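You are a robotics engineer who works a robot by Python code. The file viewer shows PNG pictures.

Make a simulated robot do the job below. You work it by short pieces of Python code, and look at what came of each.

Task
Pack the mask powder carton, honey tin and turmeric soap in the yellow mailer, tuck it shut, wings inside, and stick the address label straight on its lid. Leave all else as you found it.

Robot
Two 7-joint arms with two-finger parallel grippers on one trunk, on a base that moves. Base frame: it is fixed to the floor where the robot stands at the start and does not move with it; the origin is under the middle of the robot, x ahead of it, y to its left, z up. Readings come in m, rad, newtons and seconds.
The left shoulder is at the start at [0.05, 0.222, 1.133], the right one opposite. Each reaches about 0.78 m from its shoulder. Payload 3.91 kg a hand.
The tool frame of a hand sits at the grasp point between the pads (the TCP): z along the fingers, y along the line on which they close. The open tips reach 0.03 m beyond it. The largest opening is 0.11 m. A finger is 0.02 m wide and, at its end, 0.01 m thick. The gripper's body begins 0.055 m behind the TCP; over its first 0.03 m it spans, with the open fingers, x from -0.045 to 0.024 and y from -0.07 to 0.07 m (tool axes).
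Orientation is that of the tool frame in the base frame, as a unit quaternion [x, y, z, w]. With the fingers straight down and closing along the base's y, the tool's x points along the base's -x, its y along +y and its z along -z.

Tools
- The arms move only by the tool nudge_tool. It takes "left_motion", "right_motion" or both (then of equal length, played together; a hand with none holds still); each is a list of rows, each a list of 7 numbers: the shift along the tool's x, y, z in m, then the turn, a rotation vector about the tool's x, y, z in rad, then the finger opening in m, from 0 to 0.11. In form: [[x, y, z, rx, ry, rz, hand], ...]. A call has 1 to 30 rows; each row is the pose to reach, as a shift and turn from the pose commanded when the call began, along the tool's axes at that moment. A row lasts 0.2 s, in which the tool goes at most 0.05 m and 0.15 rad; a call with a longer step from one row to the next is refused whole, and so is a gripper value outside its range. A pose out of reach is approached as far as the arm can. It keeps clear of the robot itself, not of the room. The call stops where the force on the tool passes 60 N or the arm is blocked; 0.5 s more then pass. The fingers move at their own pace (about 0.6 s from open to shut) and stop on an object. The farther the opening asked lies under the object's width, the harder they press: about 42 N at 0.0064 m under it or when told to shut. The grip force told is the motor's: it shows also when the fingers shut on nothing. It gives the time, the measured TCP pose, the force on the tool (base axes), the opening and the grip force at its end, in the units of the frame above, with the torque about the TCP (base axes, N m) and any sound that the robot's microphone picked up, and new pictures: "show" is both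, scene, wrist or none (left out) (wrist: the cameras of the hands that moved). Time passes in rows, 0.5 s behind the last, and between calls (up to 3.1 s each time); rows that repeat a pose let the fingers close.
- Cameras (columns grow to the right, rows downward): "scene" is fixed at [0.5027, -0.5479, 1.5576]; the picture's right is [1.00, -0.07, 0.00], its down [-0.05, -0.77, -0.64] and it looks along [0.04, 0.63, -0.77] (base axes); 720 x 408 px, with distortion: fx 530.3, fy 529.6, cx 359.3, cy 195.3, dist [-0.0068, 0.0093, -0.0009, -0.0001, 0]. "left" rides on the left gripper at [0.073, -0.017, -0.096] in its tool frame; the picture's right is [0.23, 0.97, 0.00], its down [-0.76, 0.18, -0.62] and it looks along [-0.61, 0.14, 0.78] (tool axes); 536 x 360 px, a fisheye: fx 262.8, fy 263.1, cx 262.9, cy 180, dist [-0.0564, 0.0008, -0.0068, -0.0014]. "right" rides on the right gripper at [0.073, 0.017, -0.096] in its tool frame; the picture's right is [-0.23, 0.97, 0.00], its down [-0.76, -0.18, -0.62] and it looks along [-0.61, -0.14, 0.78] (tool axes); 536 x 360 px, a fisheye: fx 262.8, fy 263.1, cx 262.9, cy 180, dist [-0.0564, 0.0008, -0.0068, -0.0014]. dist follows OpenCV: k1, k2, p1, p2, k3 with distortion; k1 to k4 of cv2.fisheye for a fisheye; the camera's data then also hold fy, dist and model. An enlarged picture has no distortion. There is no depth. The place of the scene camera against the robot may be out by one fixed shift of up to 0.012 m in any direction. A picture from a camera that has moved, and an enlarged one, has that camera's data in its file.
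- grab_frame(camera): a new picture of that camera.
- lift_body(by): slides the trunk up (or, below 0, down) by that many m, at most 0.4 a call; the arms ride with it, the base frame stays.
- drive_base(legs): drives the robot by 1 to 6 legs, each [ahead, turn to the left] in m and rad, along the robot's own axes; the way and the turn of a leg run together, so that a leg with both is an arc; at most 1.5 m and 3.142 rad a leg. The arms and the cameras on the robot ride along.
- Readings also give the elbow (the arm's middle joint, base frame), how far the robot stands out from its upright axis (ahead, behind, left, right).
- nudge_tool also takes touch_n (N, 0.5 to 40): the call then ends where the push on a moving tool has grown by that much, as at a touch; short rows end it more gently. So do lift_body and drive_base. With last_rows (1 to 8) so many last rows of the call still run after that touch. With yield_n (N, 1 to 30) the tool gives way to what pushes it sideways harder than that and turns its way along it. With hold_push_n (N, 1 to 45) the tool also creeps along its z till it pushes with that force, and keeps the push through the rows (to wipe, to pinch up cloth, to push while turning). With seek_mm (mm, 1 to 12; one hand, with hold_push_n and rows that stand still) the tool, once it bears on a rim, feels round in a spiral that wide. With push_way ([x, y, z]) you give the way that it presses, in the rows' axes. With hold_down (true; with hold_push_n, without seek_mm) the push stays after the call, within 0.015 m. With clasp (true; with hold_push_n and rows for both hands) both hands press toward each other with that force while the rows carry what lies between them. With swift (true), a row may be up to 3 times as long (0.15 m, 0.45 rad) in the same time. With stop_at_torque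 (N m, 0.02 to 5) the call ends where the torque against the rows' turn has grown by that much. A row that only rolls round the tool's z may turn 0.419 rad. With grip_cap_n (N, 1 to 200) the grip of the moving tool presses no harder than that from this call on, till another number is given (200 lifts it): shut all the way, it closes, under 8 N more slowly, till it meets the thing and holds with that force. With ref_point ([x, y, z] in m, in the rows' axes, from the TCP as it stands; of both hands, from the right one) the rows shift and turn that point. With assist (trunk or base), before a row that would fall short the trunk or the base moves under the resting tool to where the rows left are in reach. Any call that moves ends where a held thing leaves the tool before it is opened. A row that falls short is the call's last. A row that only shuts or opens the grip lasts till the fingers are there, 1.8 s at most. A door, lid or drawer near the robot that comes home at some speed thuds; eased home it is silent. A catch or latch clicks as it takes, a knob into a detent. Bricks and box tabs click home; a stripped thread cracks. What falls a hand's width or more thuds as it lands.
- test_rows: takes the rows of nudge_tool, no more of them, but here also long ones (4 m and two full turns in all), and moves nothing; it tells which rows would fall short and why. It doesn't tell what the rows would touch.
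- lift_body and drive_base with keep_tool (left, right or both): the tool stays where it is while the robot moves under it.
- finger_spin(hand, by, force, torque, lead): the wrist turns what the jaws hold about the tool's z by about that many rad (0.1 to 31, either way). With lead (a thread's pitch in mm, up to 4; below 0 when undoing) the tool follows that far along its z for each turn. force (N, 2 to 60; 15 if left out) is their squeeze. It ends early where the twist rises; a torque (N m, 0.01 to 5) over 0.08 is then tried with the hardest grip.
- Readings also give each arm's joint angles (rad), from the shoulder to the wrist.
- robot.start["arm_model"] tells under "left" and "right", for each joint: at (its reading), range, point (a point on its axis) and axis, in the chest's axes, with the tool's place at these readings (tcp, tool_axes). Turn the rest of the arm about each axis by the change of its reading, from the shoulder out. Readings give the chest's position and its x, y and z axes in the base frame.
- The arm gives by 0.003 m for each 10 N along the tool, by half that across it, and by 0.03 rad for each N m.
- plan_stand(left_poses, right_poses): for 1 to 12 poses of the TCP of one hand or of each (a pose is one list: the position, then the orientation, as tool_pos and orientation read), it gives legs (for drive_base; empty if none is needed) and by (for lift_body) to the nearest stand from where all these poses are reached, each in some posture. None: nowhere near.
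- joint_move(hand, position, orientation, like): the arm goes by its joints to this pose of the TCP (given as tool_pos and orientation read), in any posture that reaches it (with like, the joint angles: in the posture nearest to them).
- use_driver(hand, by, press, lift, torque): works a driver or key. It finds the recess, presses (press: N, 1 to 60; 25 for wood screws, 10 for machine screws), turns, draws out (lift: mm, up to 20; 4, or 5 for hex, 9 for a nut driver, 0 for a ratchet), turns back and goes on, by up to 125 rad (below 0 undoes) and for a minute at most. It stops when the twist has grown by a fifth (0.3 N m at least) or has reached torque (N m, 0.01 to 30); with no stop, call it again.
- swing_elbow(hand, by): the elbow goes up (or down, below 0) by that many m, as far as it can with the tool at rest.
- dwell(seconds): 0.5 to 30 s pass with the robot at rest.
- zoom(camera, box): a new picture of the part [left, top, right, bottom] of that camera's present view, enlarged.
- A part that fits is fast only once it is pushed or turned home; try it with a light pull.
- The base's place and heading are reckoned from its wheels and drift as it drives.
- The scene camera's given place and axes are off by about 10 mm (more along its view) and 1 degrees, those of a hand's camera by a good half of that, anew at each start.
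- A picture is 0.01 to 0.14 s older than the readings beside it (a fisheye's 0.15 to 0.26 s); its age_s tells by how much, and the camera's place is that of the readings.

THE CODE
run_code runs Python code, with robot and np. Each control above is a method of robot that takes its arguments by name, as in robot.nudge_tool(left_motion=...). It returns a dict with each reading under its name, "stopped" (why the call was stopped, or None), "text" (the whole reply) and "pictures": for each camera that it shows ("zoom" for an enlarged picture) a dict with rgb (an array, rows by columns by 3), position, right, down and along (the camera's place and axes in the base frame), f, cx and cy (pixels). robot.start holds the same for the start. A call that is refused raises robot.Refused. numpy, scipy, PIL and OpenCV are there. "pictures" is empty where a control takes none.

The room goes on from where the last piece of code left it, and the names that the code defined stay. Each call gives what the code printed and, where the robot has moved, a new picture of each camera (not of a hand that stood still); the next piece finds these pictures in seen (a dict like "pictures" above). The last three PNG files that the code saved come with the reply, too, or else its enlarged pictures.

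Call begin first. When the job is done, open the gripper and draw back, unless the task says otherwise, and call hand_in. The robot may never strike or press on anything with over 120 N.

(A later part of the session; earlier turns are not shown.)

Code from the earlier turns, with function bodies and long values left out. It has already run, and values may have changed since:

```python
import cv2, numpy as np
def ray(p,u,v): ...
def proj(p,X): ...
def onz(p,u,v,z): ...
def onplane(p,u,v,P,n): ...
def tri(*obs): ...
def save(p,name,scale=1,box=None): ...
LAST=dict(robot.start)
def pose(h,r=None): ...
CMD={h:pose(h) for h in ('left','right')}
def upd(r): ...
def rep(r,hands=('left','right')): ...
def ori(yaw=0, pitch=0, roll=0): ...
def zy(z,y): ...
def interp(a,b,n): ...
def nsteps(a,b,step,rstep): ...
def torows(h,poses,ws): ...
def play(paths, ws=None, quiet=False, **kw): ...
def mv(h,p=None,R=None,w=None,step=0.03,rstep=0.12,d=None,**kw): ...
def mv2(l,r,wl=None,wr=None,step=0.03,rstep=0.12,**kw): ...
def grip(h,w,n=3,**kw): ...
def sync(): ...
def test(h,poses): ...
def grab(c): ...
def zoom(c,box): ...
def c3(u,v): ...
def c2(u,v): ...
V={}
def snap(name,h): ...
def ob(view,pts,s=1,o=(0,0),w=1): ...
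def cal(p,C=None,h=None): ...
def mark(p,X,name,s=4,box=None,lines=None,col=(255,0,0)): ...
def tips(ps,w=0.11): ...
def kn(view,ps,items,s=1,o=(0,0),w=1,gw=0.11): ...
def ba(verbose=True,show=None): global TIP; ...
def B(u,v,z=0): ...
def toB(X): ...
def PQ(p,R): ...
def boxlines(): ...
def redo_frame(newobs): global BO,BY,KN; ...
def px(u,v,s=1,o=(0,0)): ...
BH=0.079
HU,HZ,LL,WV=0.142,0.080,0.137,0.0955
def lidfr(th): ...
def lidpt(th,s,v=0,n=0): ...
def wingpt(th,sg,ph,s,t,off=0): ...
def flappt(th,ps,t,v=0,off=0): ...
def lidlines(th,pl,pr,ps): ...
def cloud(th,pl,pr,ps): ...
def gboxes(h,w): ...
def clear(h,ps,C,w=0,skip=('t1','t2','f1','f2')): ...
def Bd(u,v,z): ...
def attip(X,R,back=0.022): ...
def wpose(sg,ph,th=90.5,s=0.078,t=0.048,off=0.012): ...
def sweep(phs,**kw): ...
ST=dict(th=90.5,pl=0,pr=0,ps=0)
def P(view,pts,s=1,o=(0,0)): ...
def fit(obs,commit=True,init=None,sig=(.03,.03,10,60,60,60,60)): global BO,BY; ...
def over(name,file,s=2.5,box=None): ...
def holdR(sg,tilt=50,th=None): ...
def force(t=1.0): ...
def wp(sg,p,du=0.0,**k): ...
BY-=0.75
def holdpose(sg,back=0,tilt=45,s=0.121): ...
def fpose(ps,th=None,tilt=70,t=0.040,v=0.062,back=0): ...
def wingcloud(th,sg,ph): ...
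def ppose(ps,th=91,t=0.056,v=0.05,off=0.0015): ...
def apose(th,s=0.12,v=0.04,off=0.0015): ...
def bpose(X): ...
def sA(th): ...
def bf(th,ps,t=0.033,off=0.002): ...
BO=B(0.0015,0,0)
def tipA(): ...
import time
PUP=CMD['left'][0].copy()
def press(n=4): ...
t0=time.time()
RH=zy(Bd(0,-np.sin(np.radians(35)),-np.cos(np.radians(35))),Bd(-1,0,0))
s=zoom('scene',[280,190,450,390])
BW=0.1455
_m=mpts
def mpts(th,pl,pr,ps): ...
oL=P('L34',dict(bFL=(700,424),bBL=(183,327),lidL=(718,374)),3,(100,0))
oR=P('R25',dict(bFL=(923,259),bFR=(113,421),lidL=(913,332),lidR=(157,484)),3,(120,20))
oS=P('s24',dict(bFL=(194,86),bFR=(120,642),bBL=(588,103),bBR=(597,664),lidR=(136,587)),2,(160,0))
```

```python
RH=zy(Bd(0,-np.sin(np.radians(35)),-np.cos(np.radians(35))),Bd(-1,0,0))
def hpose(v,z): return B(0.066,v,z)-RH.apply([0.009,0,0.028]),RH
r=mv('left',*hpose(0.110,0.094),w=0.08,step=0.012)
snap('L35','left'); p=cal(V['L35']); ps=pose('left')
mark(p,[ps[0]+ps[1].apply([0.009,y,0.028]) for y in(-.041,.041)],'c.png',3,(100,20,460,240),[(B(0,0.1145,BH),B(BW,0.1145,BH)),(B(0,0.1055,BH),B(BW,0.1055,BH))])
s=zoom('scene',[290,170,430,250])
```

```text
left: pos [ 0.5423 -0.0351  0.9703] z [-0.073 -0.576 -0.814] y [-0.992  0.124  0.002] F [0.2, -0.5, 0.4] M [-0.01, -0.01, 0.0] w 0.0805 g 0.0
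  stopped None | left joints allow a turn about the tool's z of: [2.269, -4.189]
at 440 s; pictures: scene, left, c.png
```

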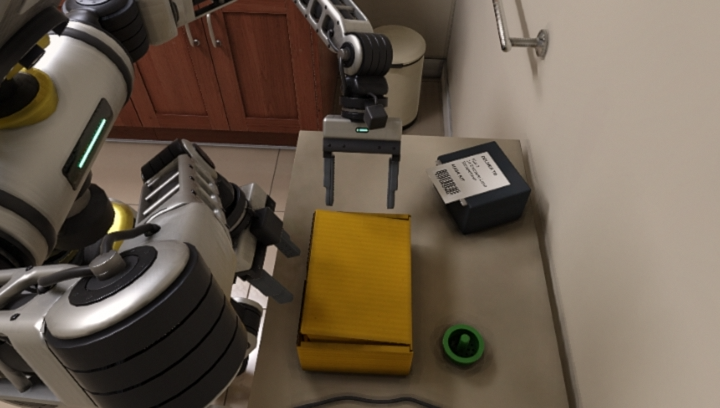

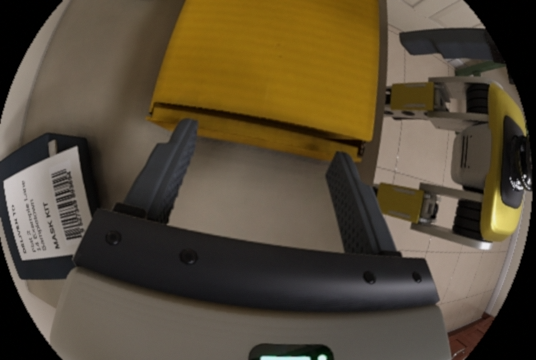

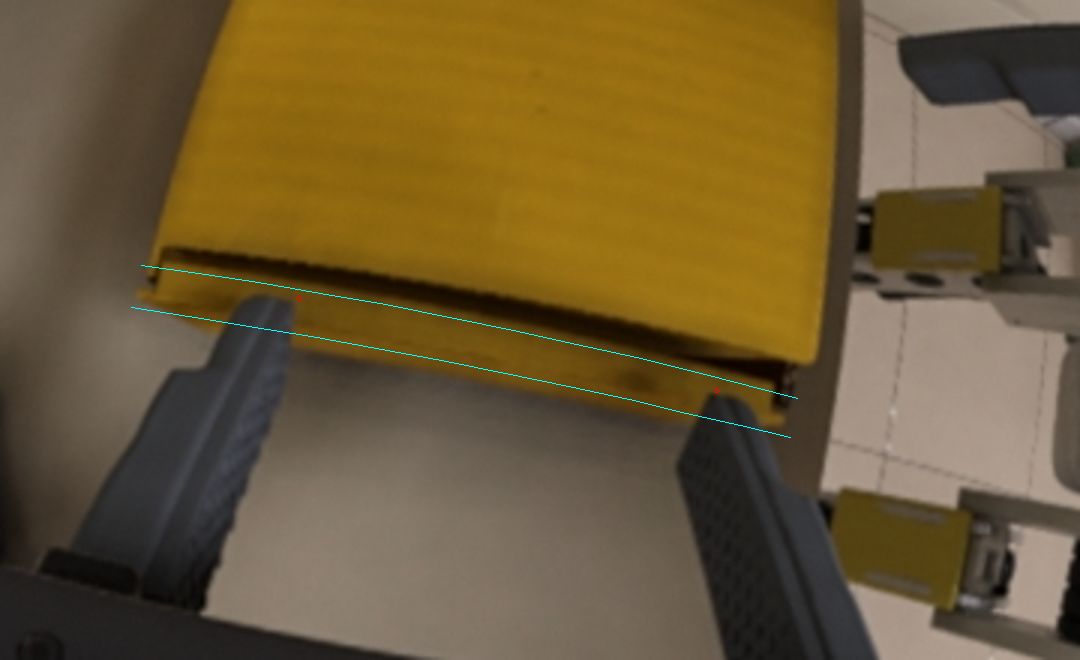

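```python
for n,a,b in (('bFL',(700,424),(783,421)),('bBL',(183,327),(136,297))):
    print(n,toB(tri((cal(V['L34']),*px(*a,3,(100,0))),(cal(V['L35']),*px(*b,3,(100,20))))[0]),toB(onz(cal(V['L35']),*px(*b,3,(100,20)),BO[2]+0.077)))
r=mv('left',*hpose(0.1075,0.091),quiet=True)
r=mv('left',*hpose(0.1075,0.072),step=0.001,touch_n=4)
print(toB(pose('left')[0]+RH.apply([0.009,0,0.028])))
r=mv('left',d=[0,0,-0.0045],step=0.001); force()
snap('L36','left'); save(V['L36'],'c.png',3,(100,20,460,240))
s=zoom('scene',[290,170,430,250])
```

```text
bFL [-0.0106  0.1095  0.0531] [0.0018 0.111  0.077 ]
bBL [0.1518 0.1107 0.0589] [0.1457 0.112  0.077 ]
  left: pos [ 0.5416 -0.0372  0.9574] z [-0.068 -0.574 -0.816] y [-0.993  0.116  0.002] F [0.4, 1.3, 0.5] M [0.02, -0.01, 0.03] w 0.0805 g 0.1
  stopped stopped in row 12 (left hand): the force on the tool changed by as much as was asked; the commanded pose now lies on the row's line, as far along as the tool got | left joints allow a turn about the tool's z of: [2.269, -4.189] / stopped in row 12 (left hand): the force on the tool changed by as much as was asked; the commanded pose now lies on the row's line, as far along as the tool got
[0.0669 0.1074 0.0789]
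  left: pos [ 0.5416 -0.0374  0.957 ] z [-0.064 -0.58  -0.812] y [-0.994  0.114 -0.002] F [-0.7, 1.6, 8.5] M [-0.17, 0.16, 0.04] w 0.0805 g 0.1
  stopped None | left joints allow a turn about the tool's z of: [2.269, -4.189]
    left F [-1.13  1.08  7.8 ] M [-0.139  0.075  0.04 ]
    right F [ 0.52  0.76 -0.2 ] M [-0.022  0.018  0.02 ]
at 446 s; pictures: scene, left, c.png
```

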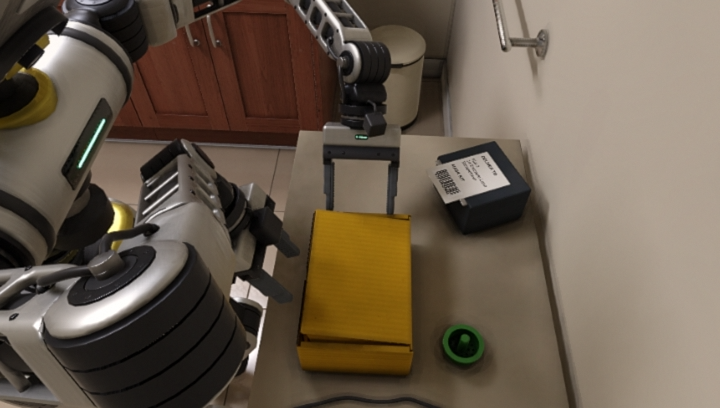

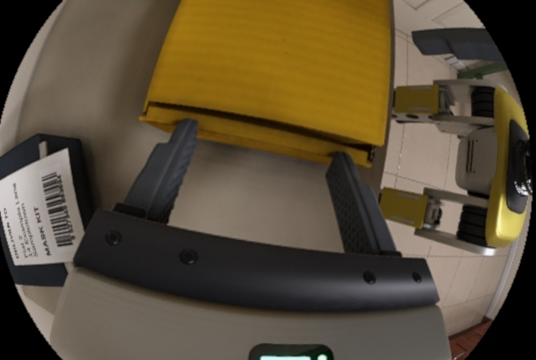

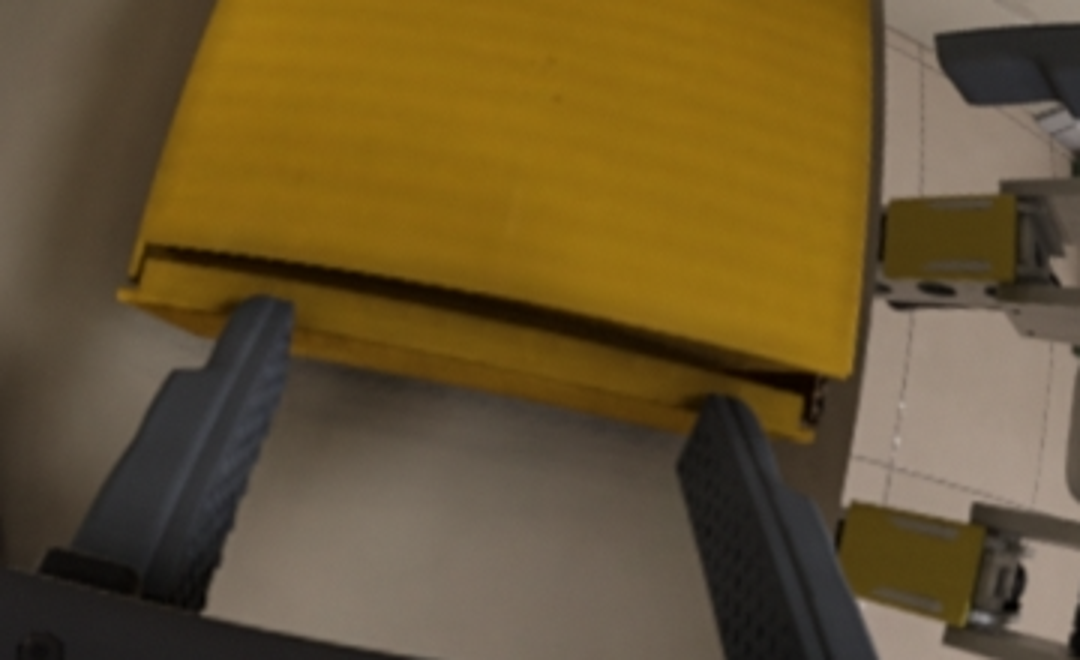

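```python
r=mv('left',d=[0,0,-0.002],step=0.001,quiet=True)
def opose(th,rad,tt=0.0075,v=0.01):
    R=ori(BY,float(np.interp(th,[6,30,85],[27,25,-8])))
    return B(*lidpt(th,rad,v,tt))-R.apply([-0.008,0,0.028]),R
t=test('right',[opose(6.5,0.155),opose(6.5,0.136)]+[opose(a,0.136) for a in (20,40,60,85)])
if 'every row' in t['text']:
    r=mv('right',*opose(6.8,0.150,0.006),w=0.04,step=0.01,quiet=True)
    r=mv('right',*opose(6.8,0.130,0.006),step=0.001,touch_n=2.5)
    X=toB(pose('right')[0]+pose('right')[1].apply([-0.008,0,0.028])); print(X,np.hypot(X[0]-HU,X[2]-HZ))
    snap('R26','right'); save(V['R26'],'a.png',3,(120,20,480,240)); s=zoom('scene',[270,200,380,360])
```

```text
every row is in reach
  right: pos [ 0.4507 -0.1485  0.9717] z [ 0.444 -0.048 -0.895] y [0.109 0.994 0.001] F [-1.1, -0.1, 0.4] M [0.03, 0.04, -0.06] w 0.0397 g 0.1
  stopped None | right joints allow a turn about the tool's z of: [4.363, -2.094]
[0.0088 0.0101 0.0895] 0.13355590824456828
at 452 s; pictures: scene, right, a.png
```

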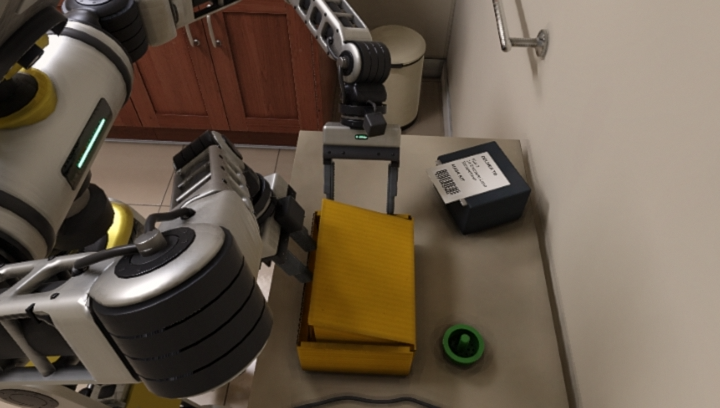

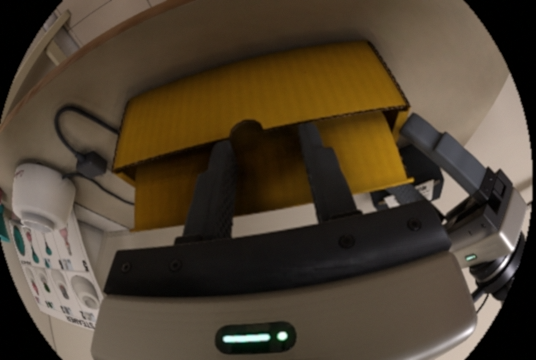

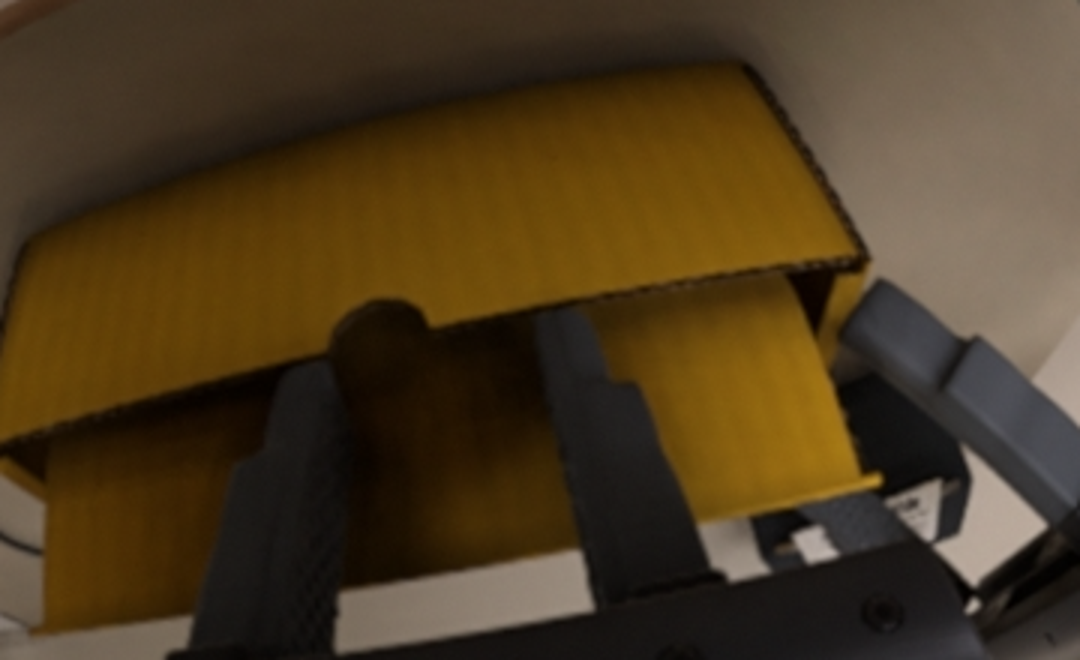

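```python
r=mv('right',d=Bd(-0.015,0,0.002),step=0.002); force()
snap('R27','right'); save(V['R27'],'a.png',3,(120,20,480,240))
s=zoom('scene',[280,180,450,390]); s['hand']='scene'; V['s25']=s; ST.update(th=17,ps=102); over('s25','b.png',2,(160,0,560,411))
```

```text
right: pos [ 0.4375 -0.146   0.9737] z [ 0.444 -0.046 -0.895] y [0.108 0.994 0.003] F [-0.2, 0.1, -0.1] M [0.01, 0.0, -0.01] w 0.0397 g 0.0
  stopped None | right joints allow a turn about the tool's z of: [4.189, -2.094]
    left F [-0.64  1.24 10.2 ] M [-0.221  0.176  0.   ]
    right F [1.29 0.15 0.6 ] M [-0.003  0.03  -0.02 ]
at 455 s; pictures: scene, right, a.png, b.png
```

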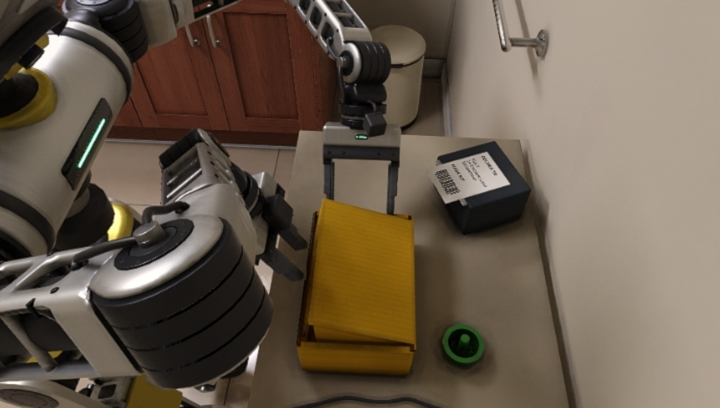

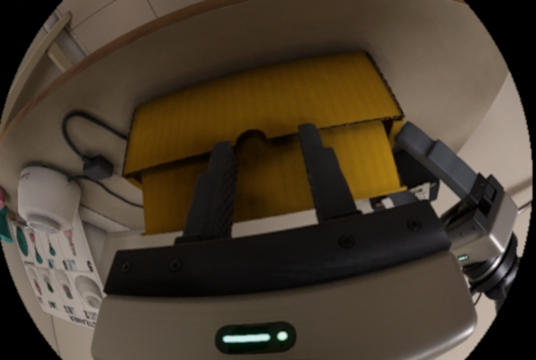

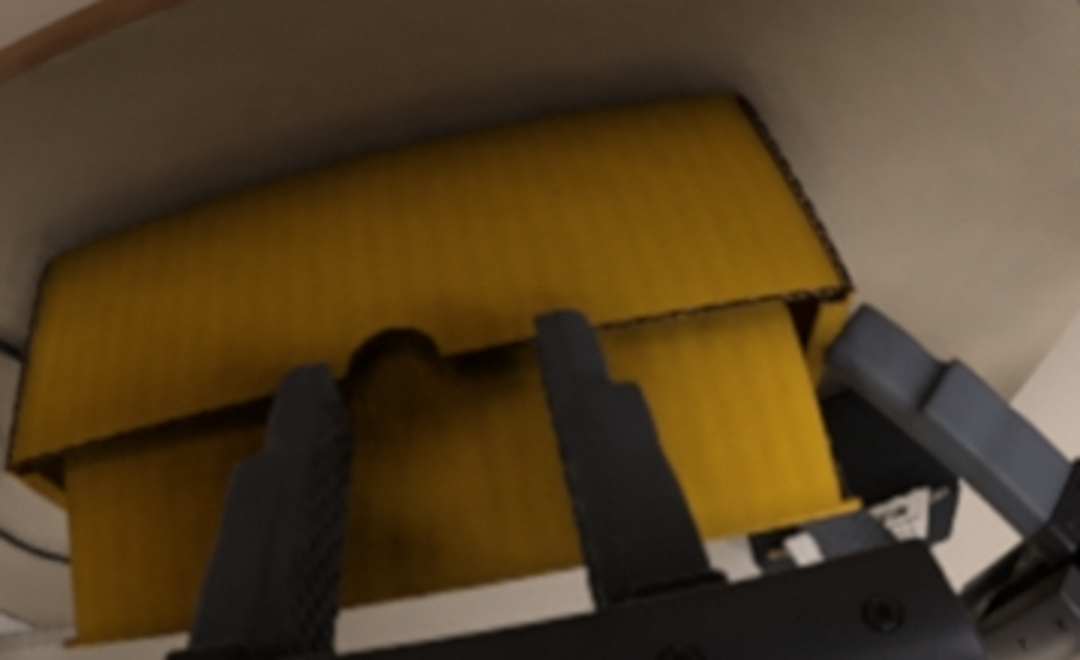

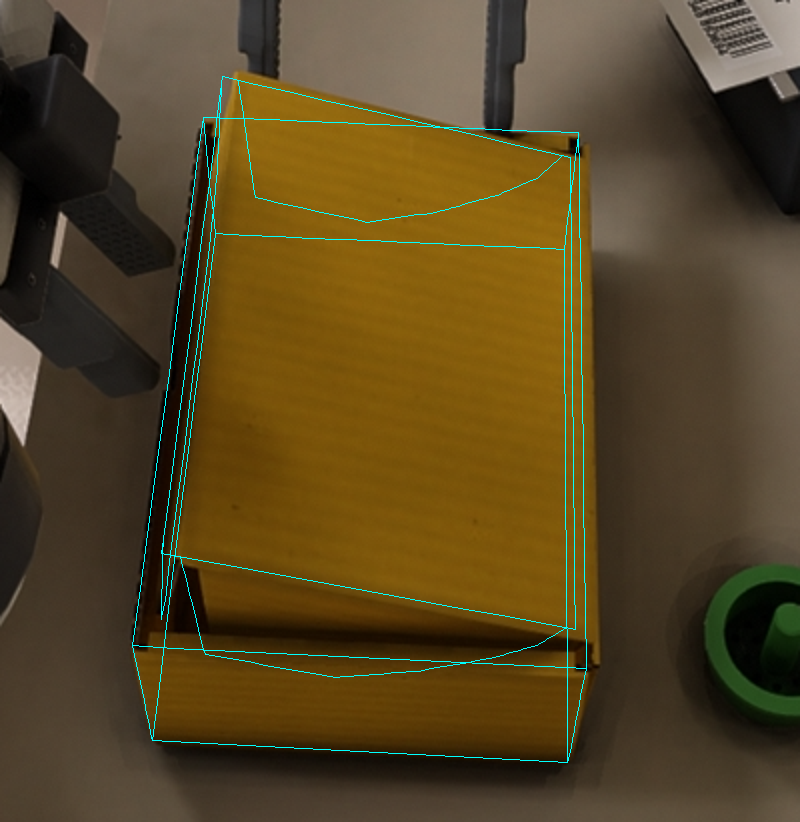

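```python
z=zoom('scene',[330,310,450,378]); z=zoom('scene',[345,190,465,258]); snap('L37','left'); save(V['L37'],'c.png',3,(100,20,460,240)); save(zoom('scene',[330,310,450,378]),'a.png',1.5); save(z,'b.png',1.5)
```

```text
at 455 s; pictures: c.png, a.png, b.png
```

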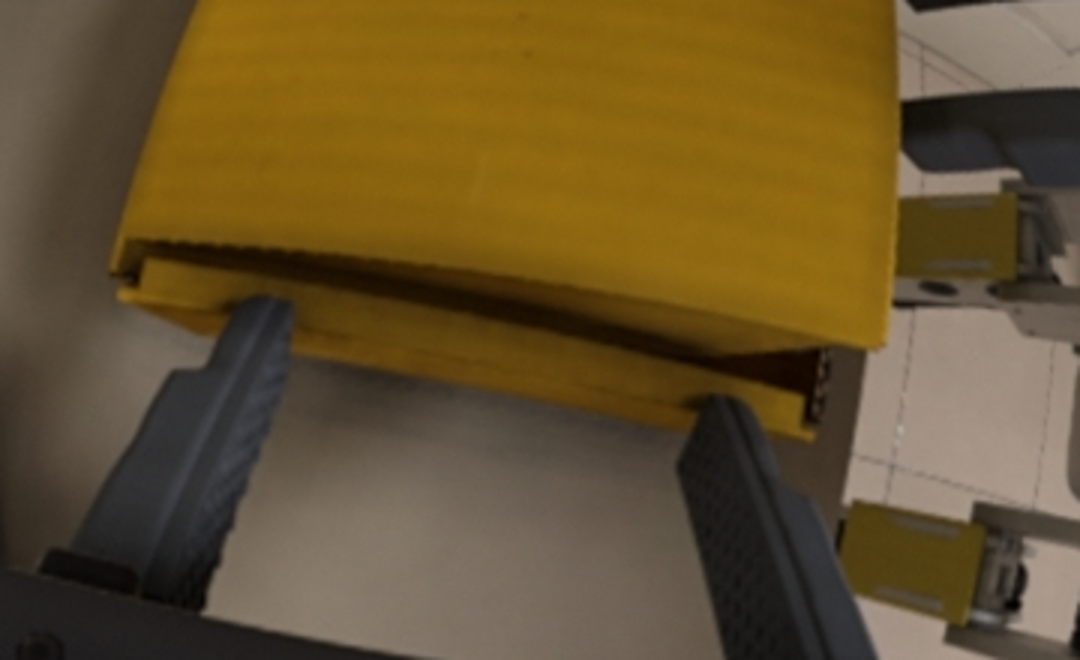

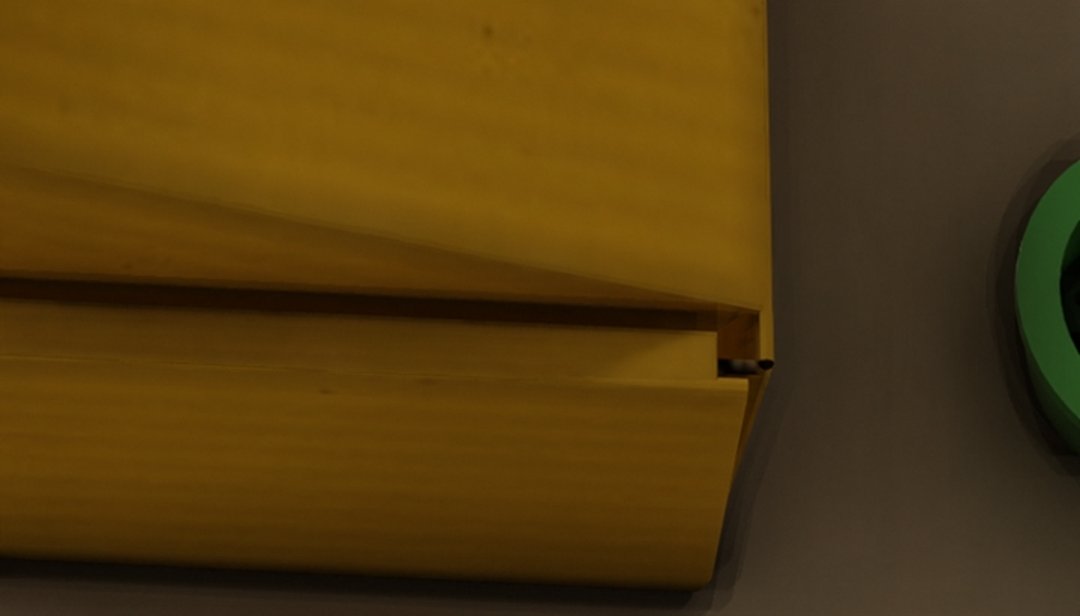

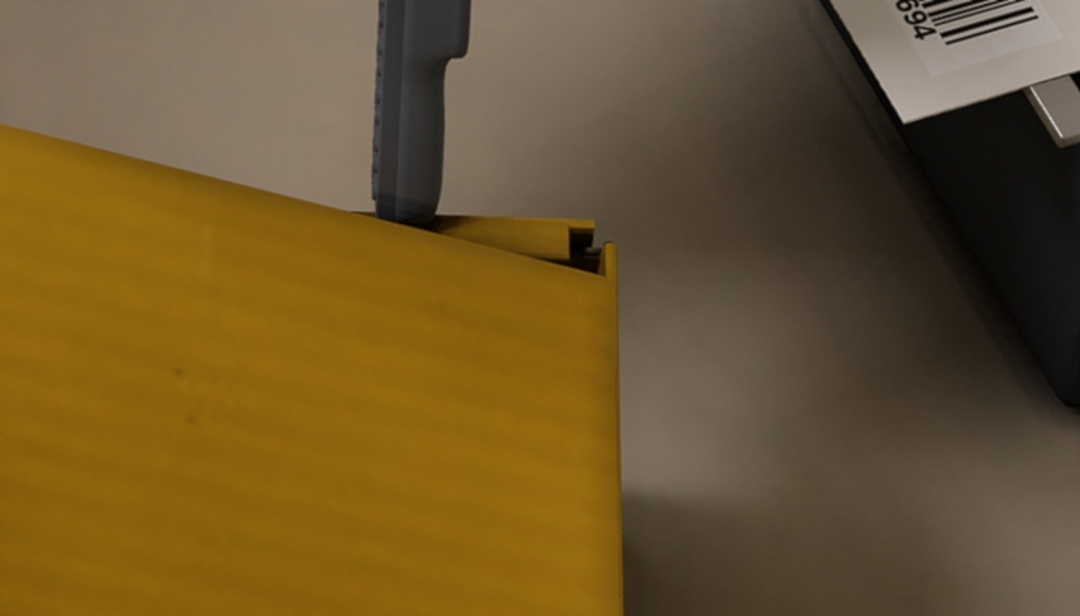

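```python
HU=0.146
fit(P('s25',dict(bFR=(133,648),bFL=(204,122),lidR=(176,557),lidL=(235,73)),2,(160,0))+P('R27',dict(bFL=(852,291),bFR=(8,470),lidL=(862,505),lidR=(64,645)),3,(120,20)),commit=False)
th0=18.5
r=mv('right',*opose(th0,0.152,0.010),step=0.01,quiet=True)
r=mv('right',*opose(th0,0.130,0.010),step=0.001,touch_n=2.5)
X=toB(pose('right')[0]+pose('right')[1].apply([-0.008,0,0.028])); print(X,np.hypot(X[0]-HU,X[2]-HZ))
snap('R28','right'); save(V['R28'],'a.png',3,(120,20,480,240)); save(zoom('scene',[280,180,450,390]),'b.png',2,(160,0,560,411))
```

```text
du,dv,dyaw [ 0.0002 -0.0007  0.1476] th,pl,pr,ps [ 18.4  91.5  89.5 102. ] res [ 0.4  0.  -0.3 -1.2 -0.4 -0.7 -0.6 -1.3  0.1  1.3  0.   1.2 -0.8 -0.4 -0.6  0.3]
  right: pos [ 0.4566 -0.1483  0.9955] z [ 0.429 -0.047 -0.902] y [0.108 0.994 0.   ] F [-0.6, 0.3, 0.3] M [-0.01, 0.05, 0.02] w 0.0397 g 0.0
  stopped stopped in row 20 (right hand): the force on the tool changed by as much as was asked; the commanded pose now lies on the row's line, as far along as the tool got | right joints allow a turn about the tool's z of: [4.363, -1.92] / stopped in row 20 (right hand): the force on the tool changed by as much as was asked; the commanded pose now lies on the row's line, as far along as the tool got
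[0.0143 0.011  0.113 ] 0.1358018218451011
at 461 s; pictures: scene, right, a.png, b.png
```

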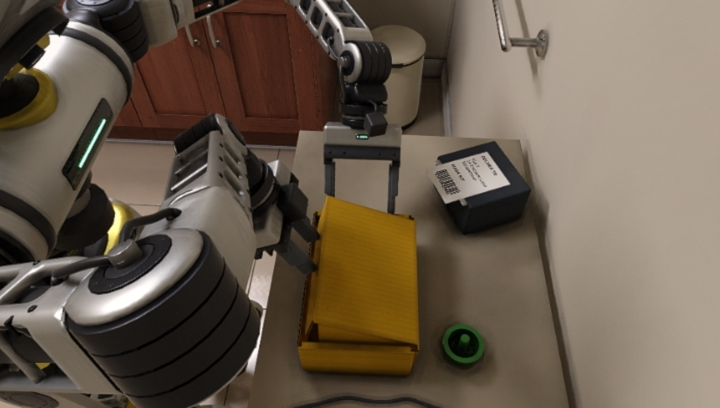

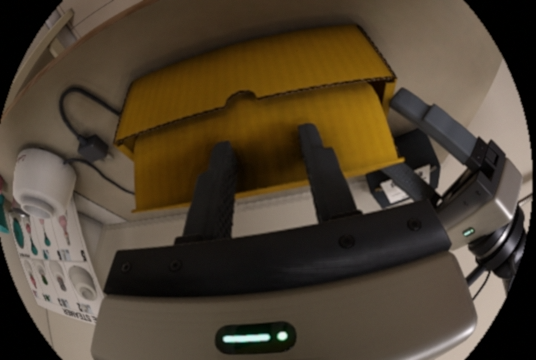

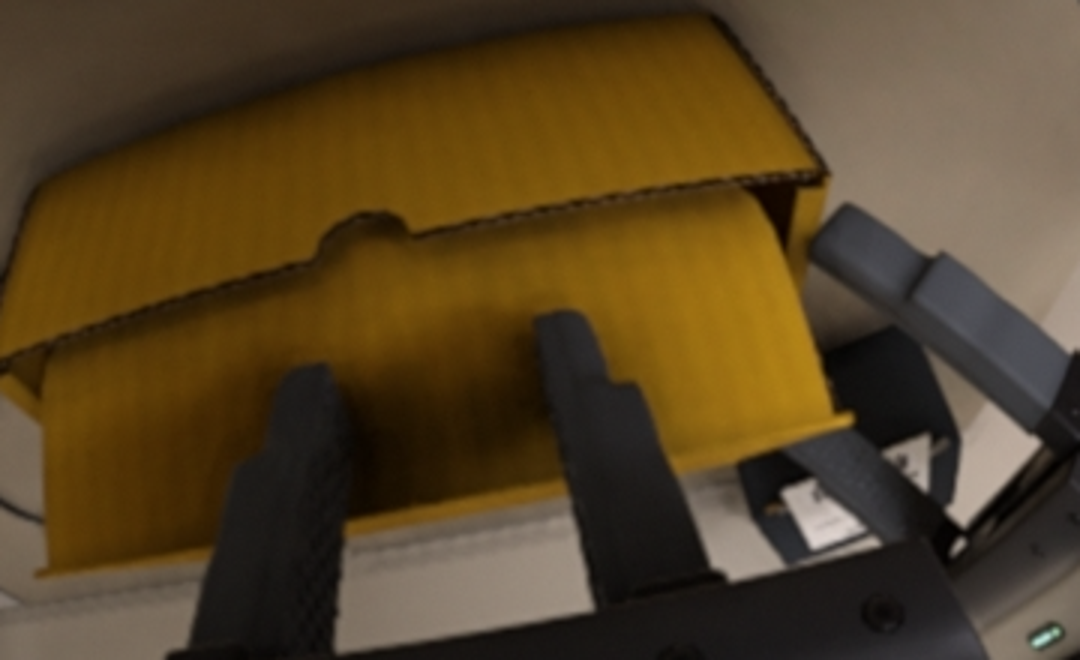

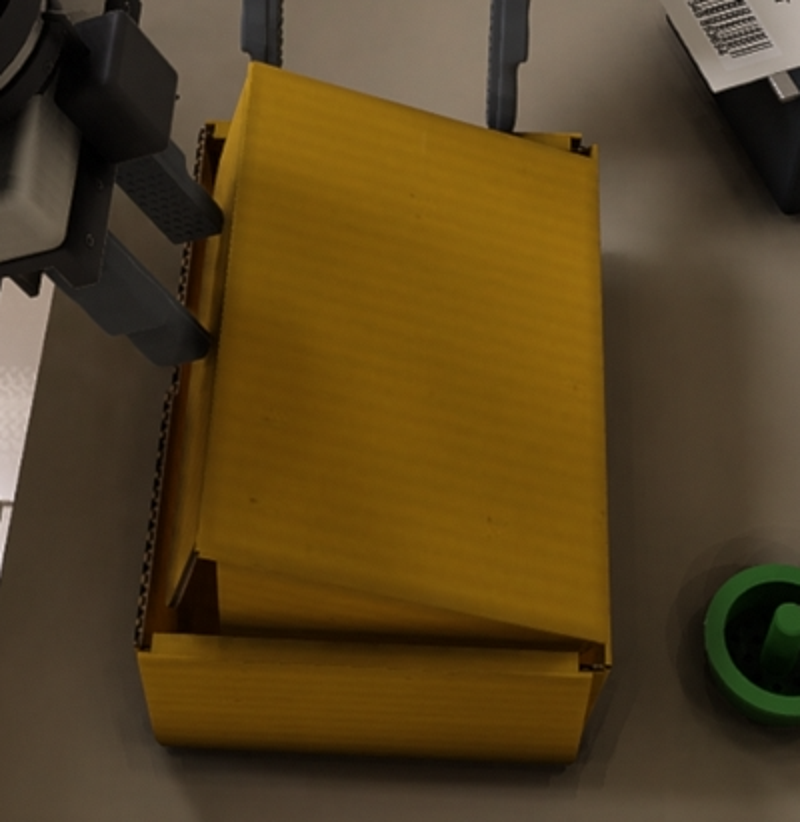

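```python
HU=0.149
def arcp(ang,rad,pitch=25,v=0.011):
    R=ori(BY,pitch); a=np.radians(ang)
    return B(HU-rad*np.cos(a),v,HZ+rad*np.sin(a))-R.apply([-0.008,0,0.028]),R
r=play({'right':[arcp(13.8,0.1378),arcp(13.8,0.1370)]+[arcp(a,0.1370) for a in np.arange(14.5,34.1,1.5)]})
force()
snap('R29','right'); save(V['R29'],'a.png',3,(120,20,480,240)); save(zoom('scene',[280,160,450,390]),'b.png',2,(160,0,560,411))
```

```text
right: pos [ 0.476  -0.1511  1.0385] z [ 0.419 -0.05  -0.906] y [ 0.117  0.993 -0.001] F [0.1, -0.2, 0.5] M [-0.03, -0.05, 0.0] w 0.0397 g 0.0
  stopped None | right joints allow a turn about the tool's z of: [4.189, -1.745]
    left F [-1.04  0.29  1.8 ] M [-0.041  0.005  0.   ]
    right F [-0.55  0.44  0.2 ] M [ 0.021 -0.008 -0.03 ]
at 465 s; pictures: scene, right, a.png, b.png
```

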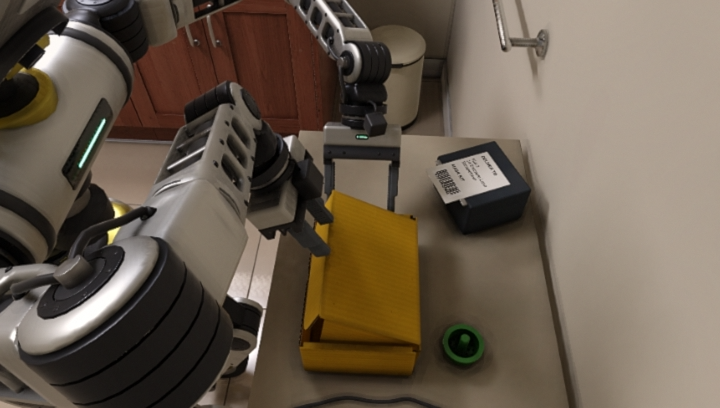

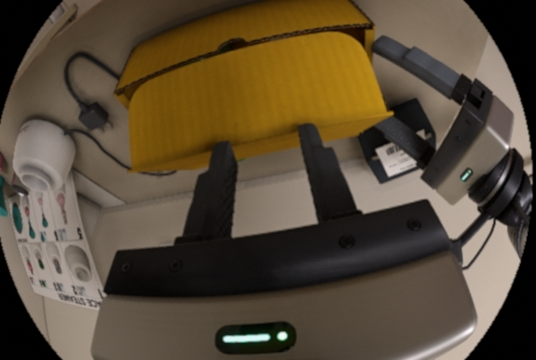

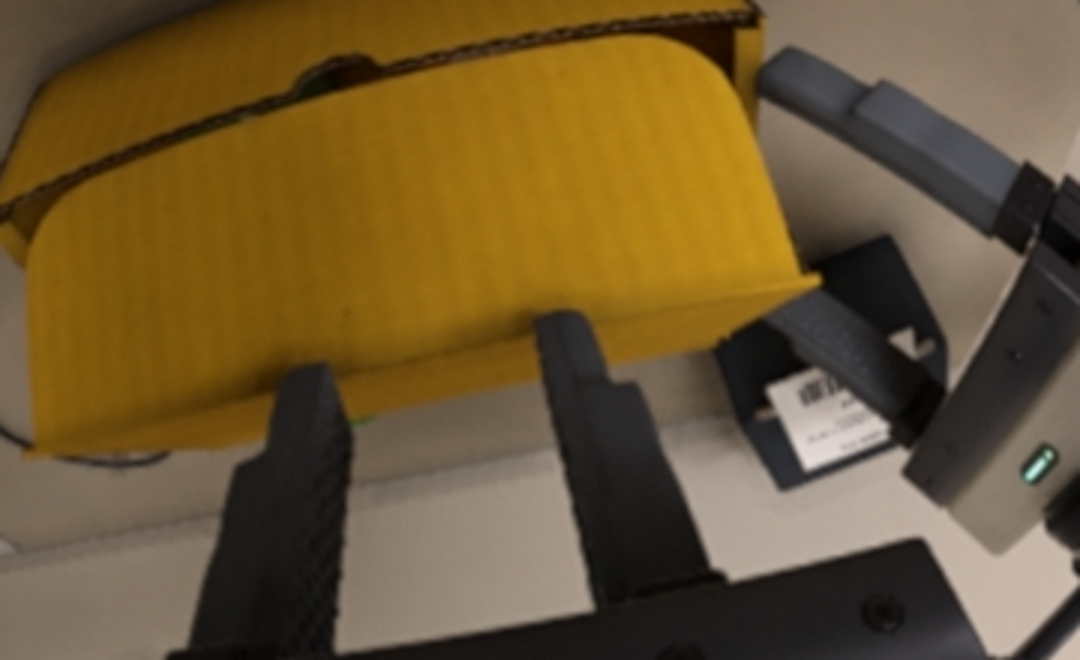

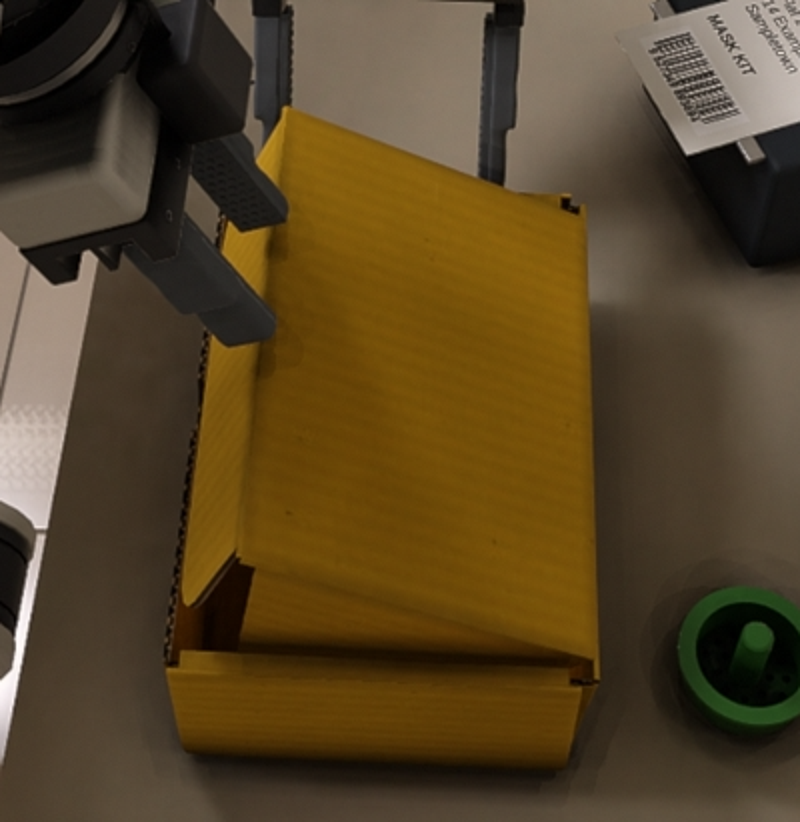

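```python
r=mv('right',d=Bd(-0.02,0,0.012),step=0.004,quiet=True)
r=mv('left',d=Bd(0,0.012,0.02),step=0.005,quiet=True)
snap('R30','right'); save(V['R30'],'a.png',3,(120,0,480,220))
s=zoom('scene',[280,160,450,390]); s['hand']='scene'; V['s26']=s; save(s,'b.png',2,(160,0,560,411))
def gpose(th,ps,t=0.050,v=0.073,off=0.0):
    a,m=lidfr(th); p=np.radians(ps); d=a*np.cos(p)+m*np.sin(p)
    z=np.array([0,-1.,0]); x=-d; R=zy(Bd(*z),Bd(*np.cross(z,x)))
    return B(*flappt(th,ps,t,v,off))-R.apply([0,0,0.028]),R
t=test('left',[(B(0.03,0.2,0.16),gpose(30,95)[1]),gpose(30,95,v=0.13),gpose(30,95),gpose(36,95),gpose(36,60),gpose(36,20)])
```

```text
every row is in reach
at 468 s; pictures: scene, right, left, a.png, b.png
```

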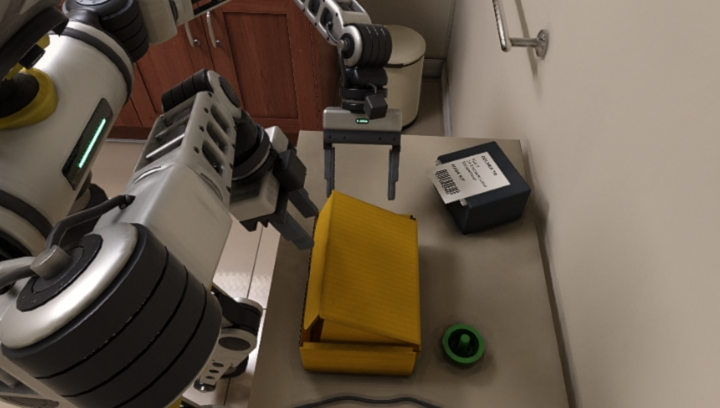

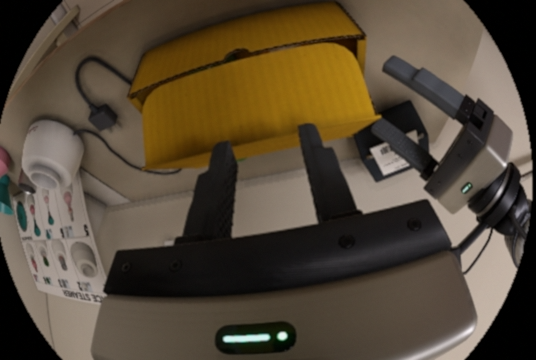

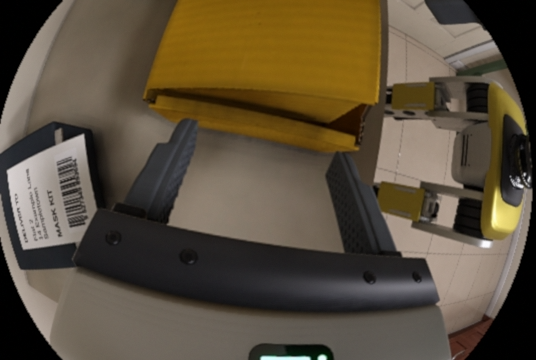

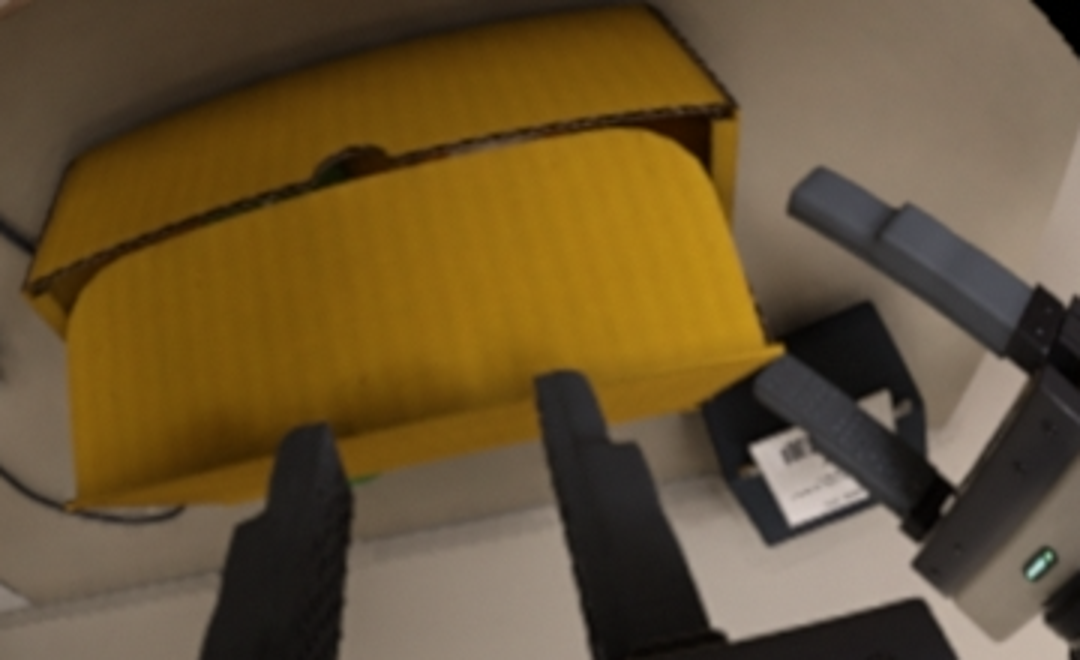

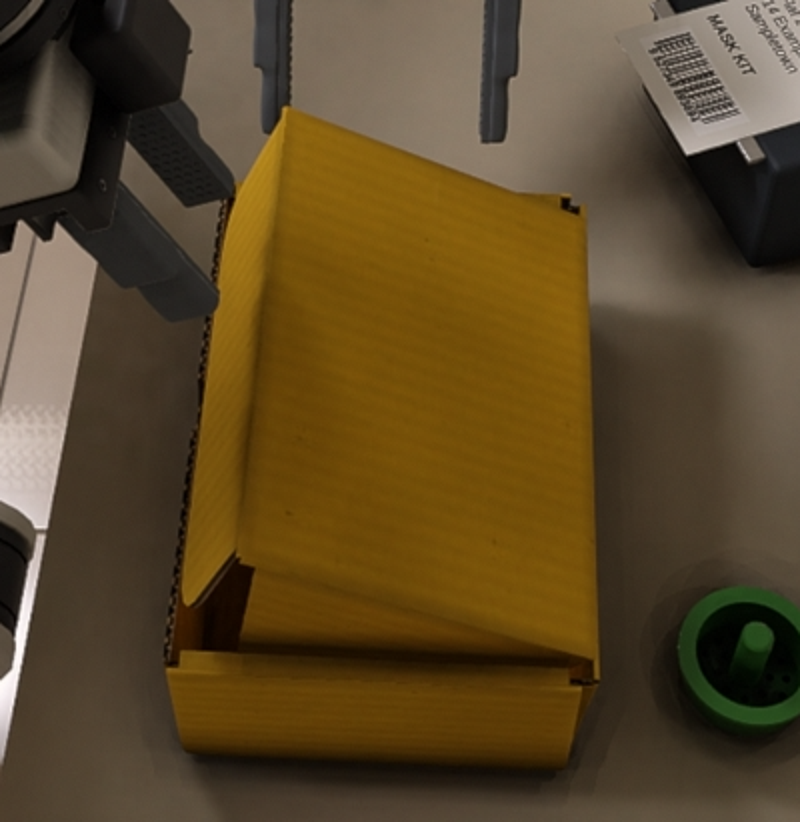

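```python
ST.update(th=29,ps=95)
fit(P('s26',dict(bFR=(165,667),bBR=(585,686),bBL=(571,195),lidR=(238,558),lidL=(287,107)),2,(160,0))+P('R30',dict(bFL=(737,106),bFR=(24,292),lidL=(783,351),lidR=(66,506)),3,(120,0)))
r=mv('left',B(0.04,0.2,0.17),w=0.014,quiet=True)
r=mv('left',B(0.03,0.2,0.16),gpose(29,97)[1],quiet=True)
r=mv('left',*gpose(ST['th'],97,v=0.125,off=0.003),step=0.015)
print(toB(LAST['left_elbow']))
snap('L38','left'); over('L38','c.png',3,(100,0,460,240)); over('s26','b.png',2,(160,0,560,411)); snap('R31','right'); over('R31','a.png',3,(170,0,530,220))
```

```text
du,dv,dyaw [ 0.0043 -0.0005  0.1293] th,pl,pr,ps [27.4 91.5 89.5 95. ] res [ 1.4 -1.4 -0.7 -1.1  0.7 -0.6 -0.5 -2.1 -1.  -1.2 -0.3  2.9 -1.3  1.5 -0.8 -0.3 -1.8  0.5]
  left: pos [ 0.4896 -0.0096  0.9627] z [-0.113 -0.993  0.012] y [-0.932  0.111  0.346] F [0.5, 0.4, -0.2] M [-0.01, 0.02, 0.02] w 0.0142 g 0.0
  stopped None | left joints allow a turn about the tool's z of: [2.094, -5.236]
[-0.1863  0.5141  0.2252]
at 473 s; pictures: scene, left, c.png, b.png, a.png
```

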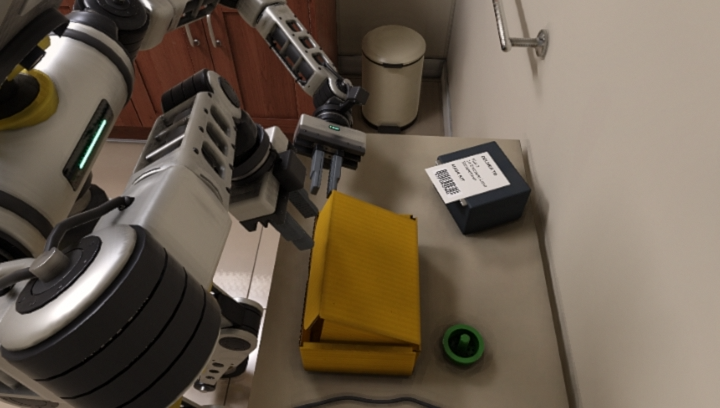

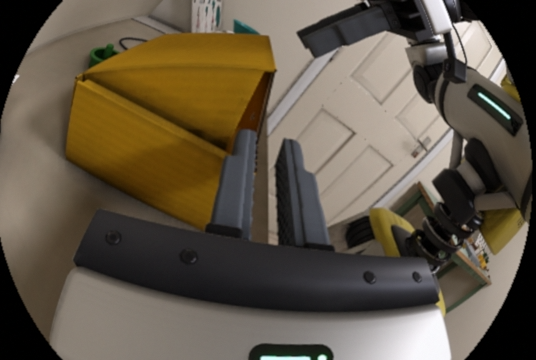

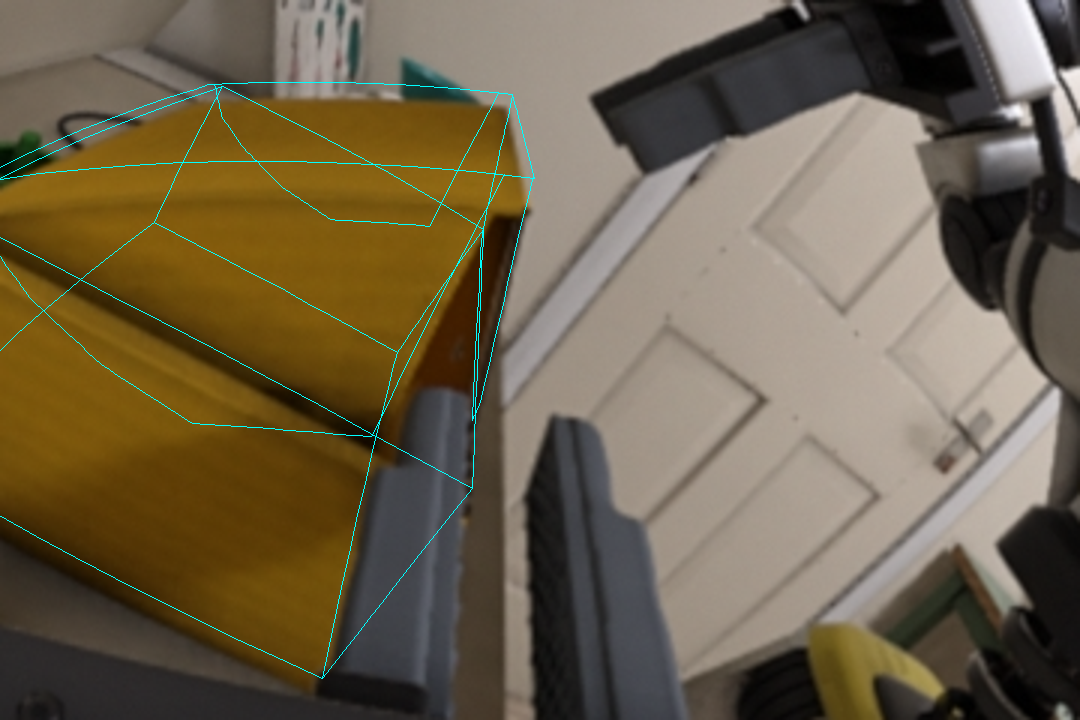

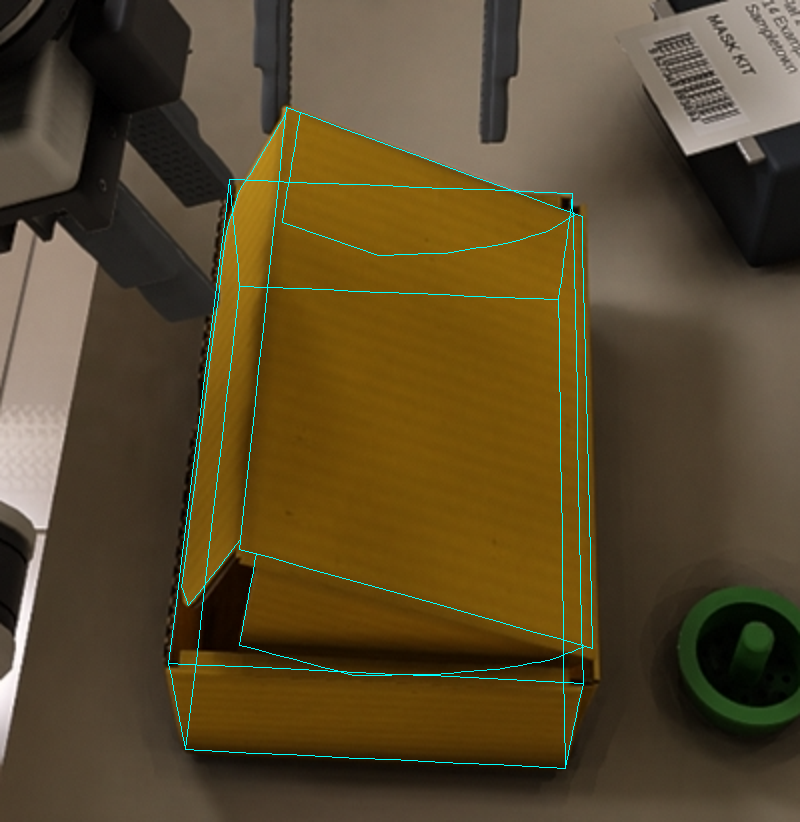

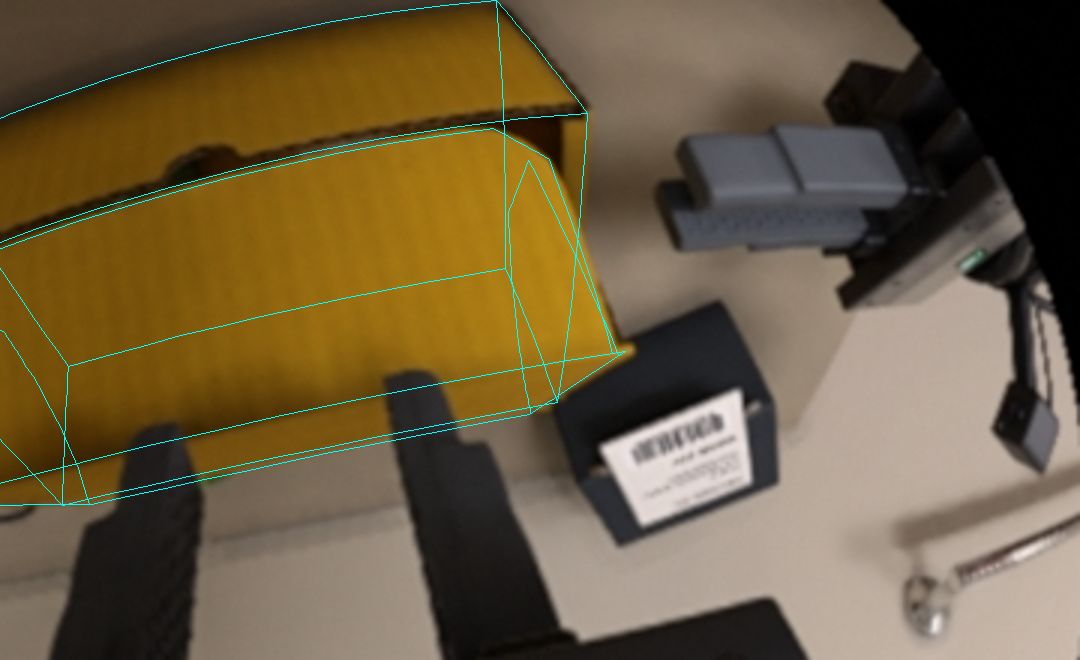

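```python
p=V['L38']; save(p,'a.png',8,(200,40,310,170))
def intool(p,uv,v):
    X=onplane(cal(p),*uv,B(0,v,0),Bd(0,1,0)); return p['tcp'][1].inv().apply(X-p['tcp'][0]),toB(X)
for n,uv,v in (('wing top',(487,215),.099),('wing low',(395,405),.099),('flap top',(521,220),.095),('flap low',(479,390),.095),('lidL',(530,212),.1)):
    print(n,*intool(p,px(*uv,3,(100,0)),v))
```

```text
wing top [ 0.0352 -0.0117  0.0541] [0.0312 0.099  0.1316]
wing low [-0.0129 -0.0216  0.0536] [0.0238 0.099  0.0831]
flap top [ 0.0347 -0.0044  0.0582] [0.0242 0.095  0.1337]
flap low [-0.0069 -0.0035  0.0578] [0.009 0.095 0.095]
lidL [ 0.0381 -0.0035  0.0532] [0.0246 0.1    0.1372]
at 473 s; pictures: a.png
```

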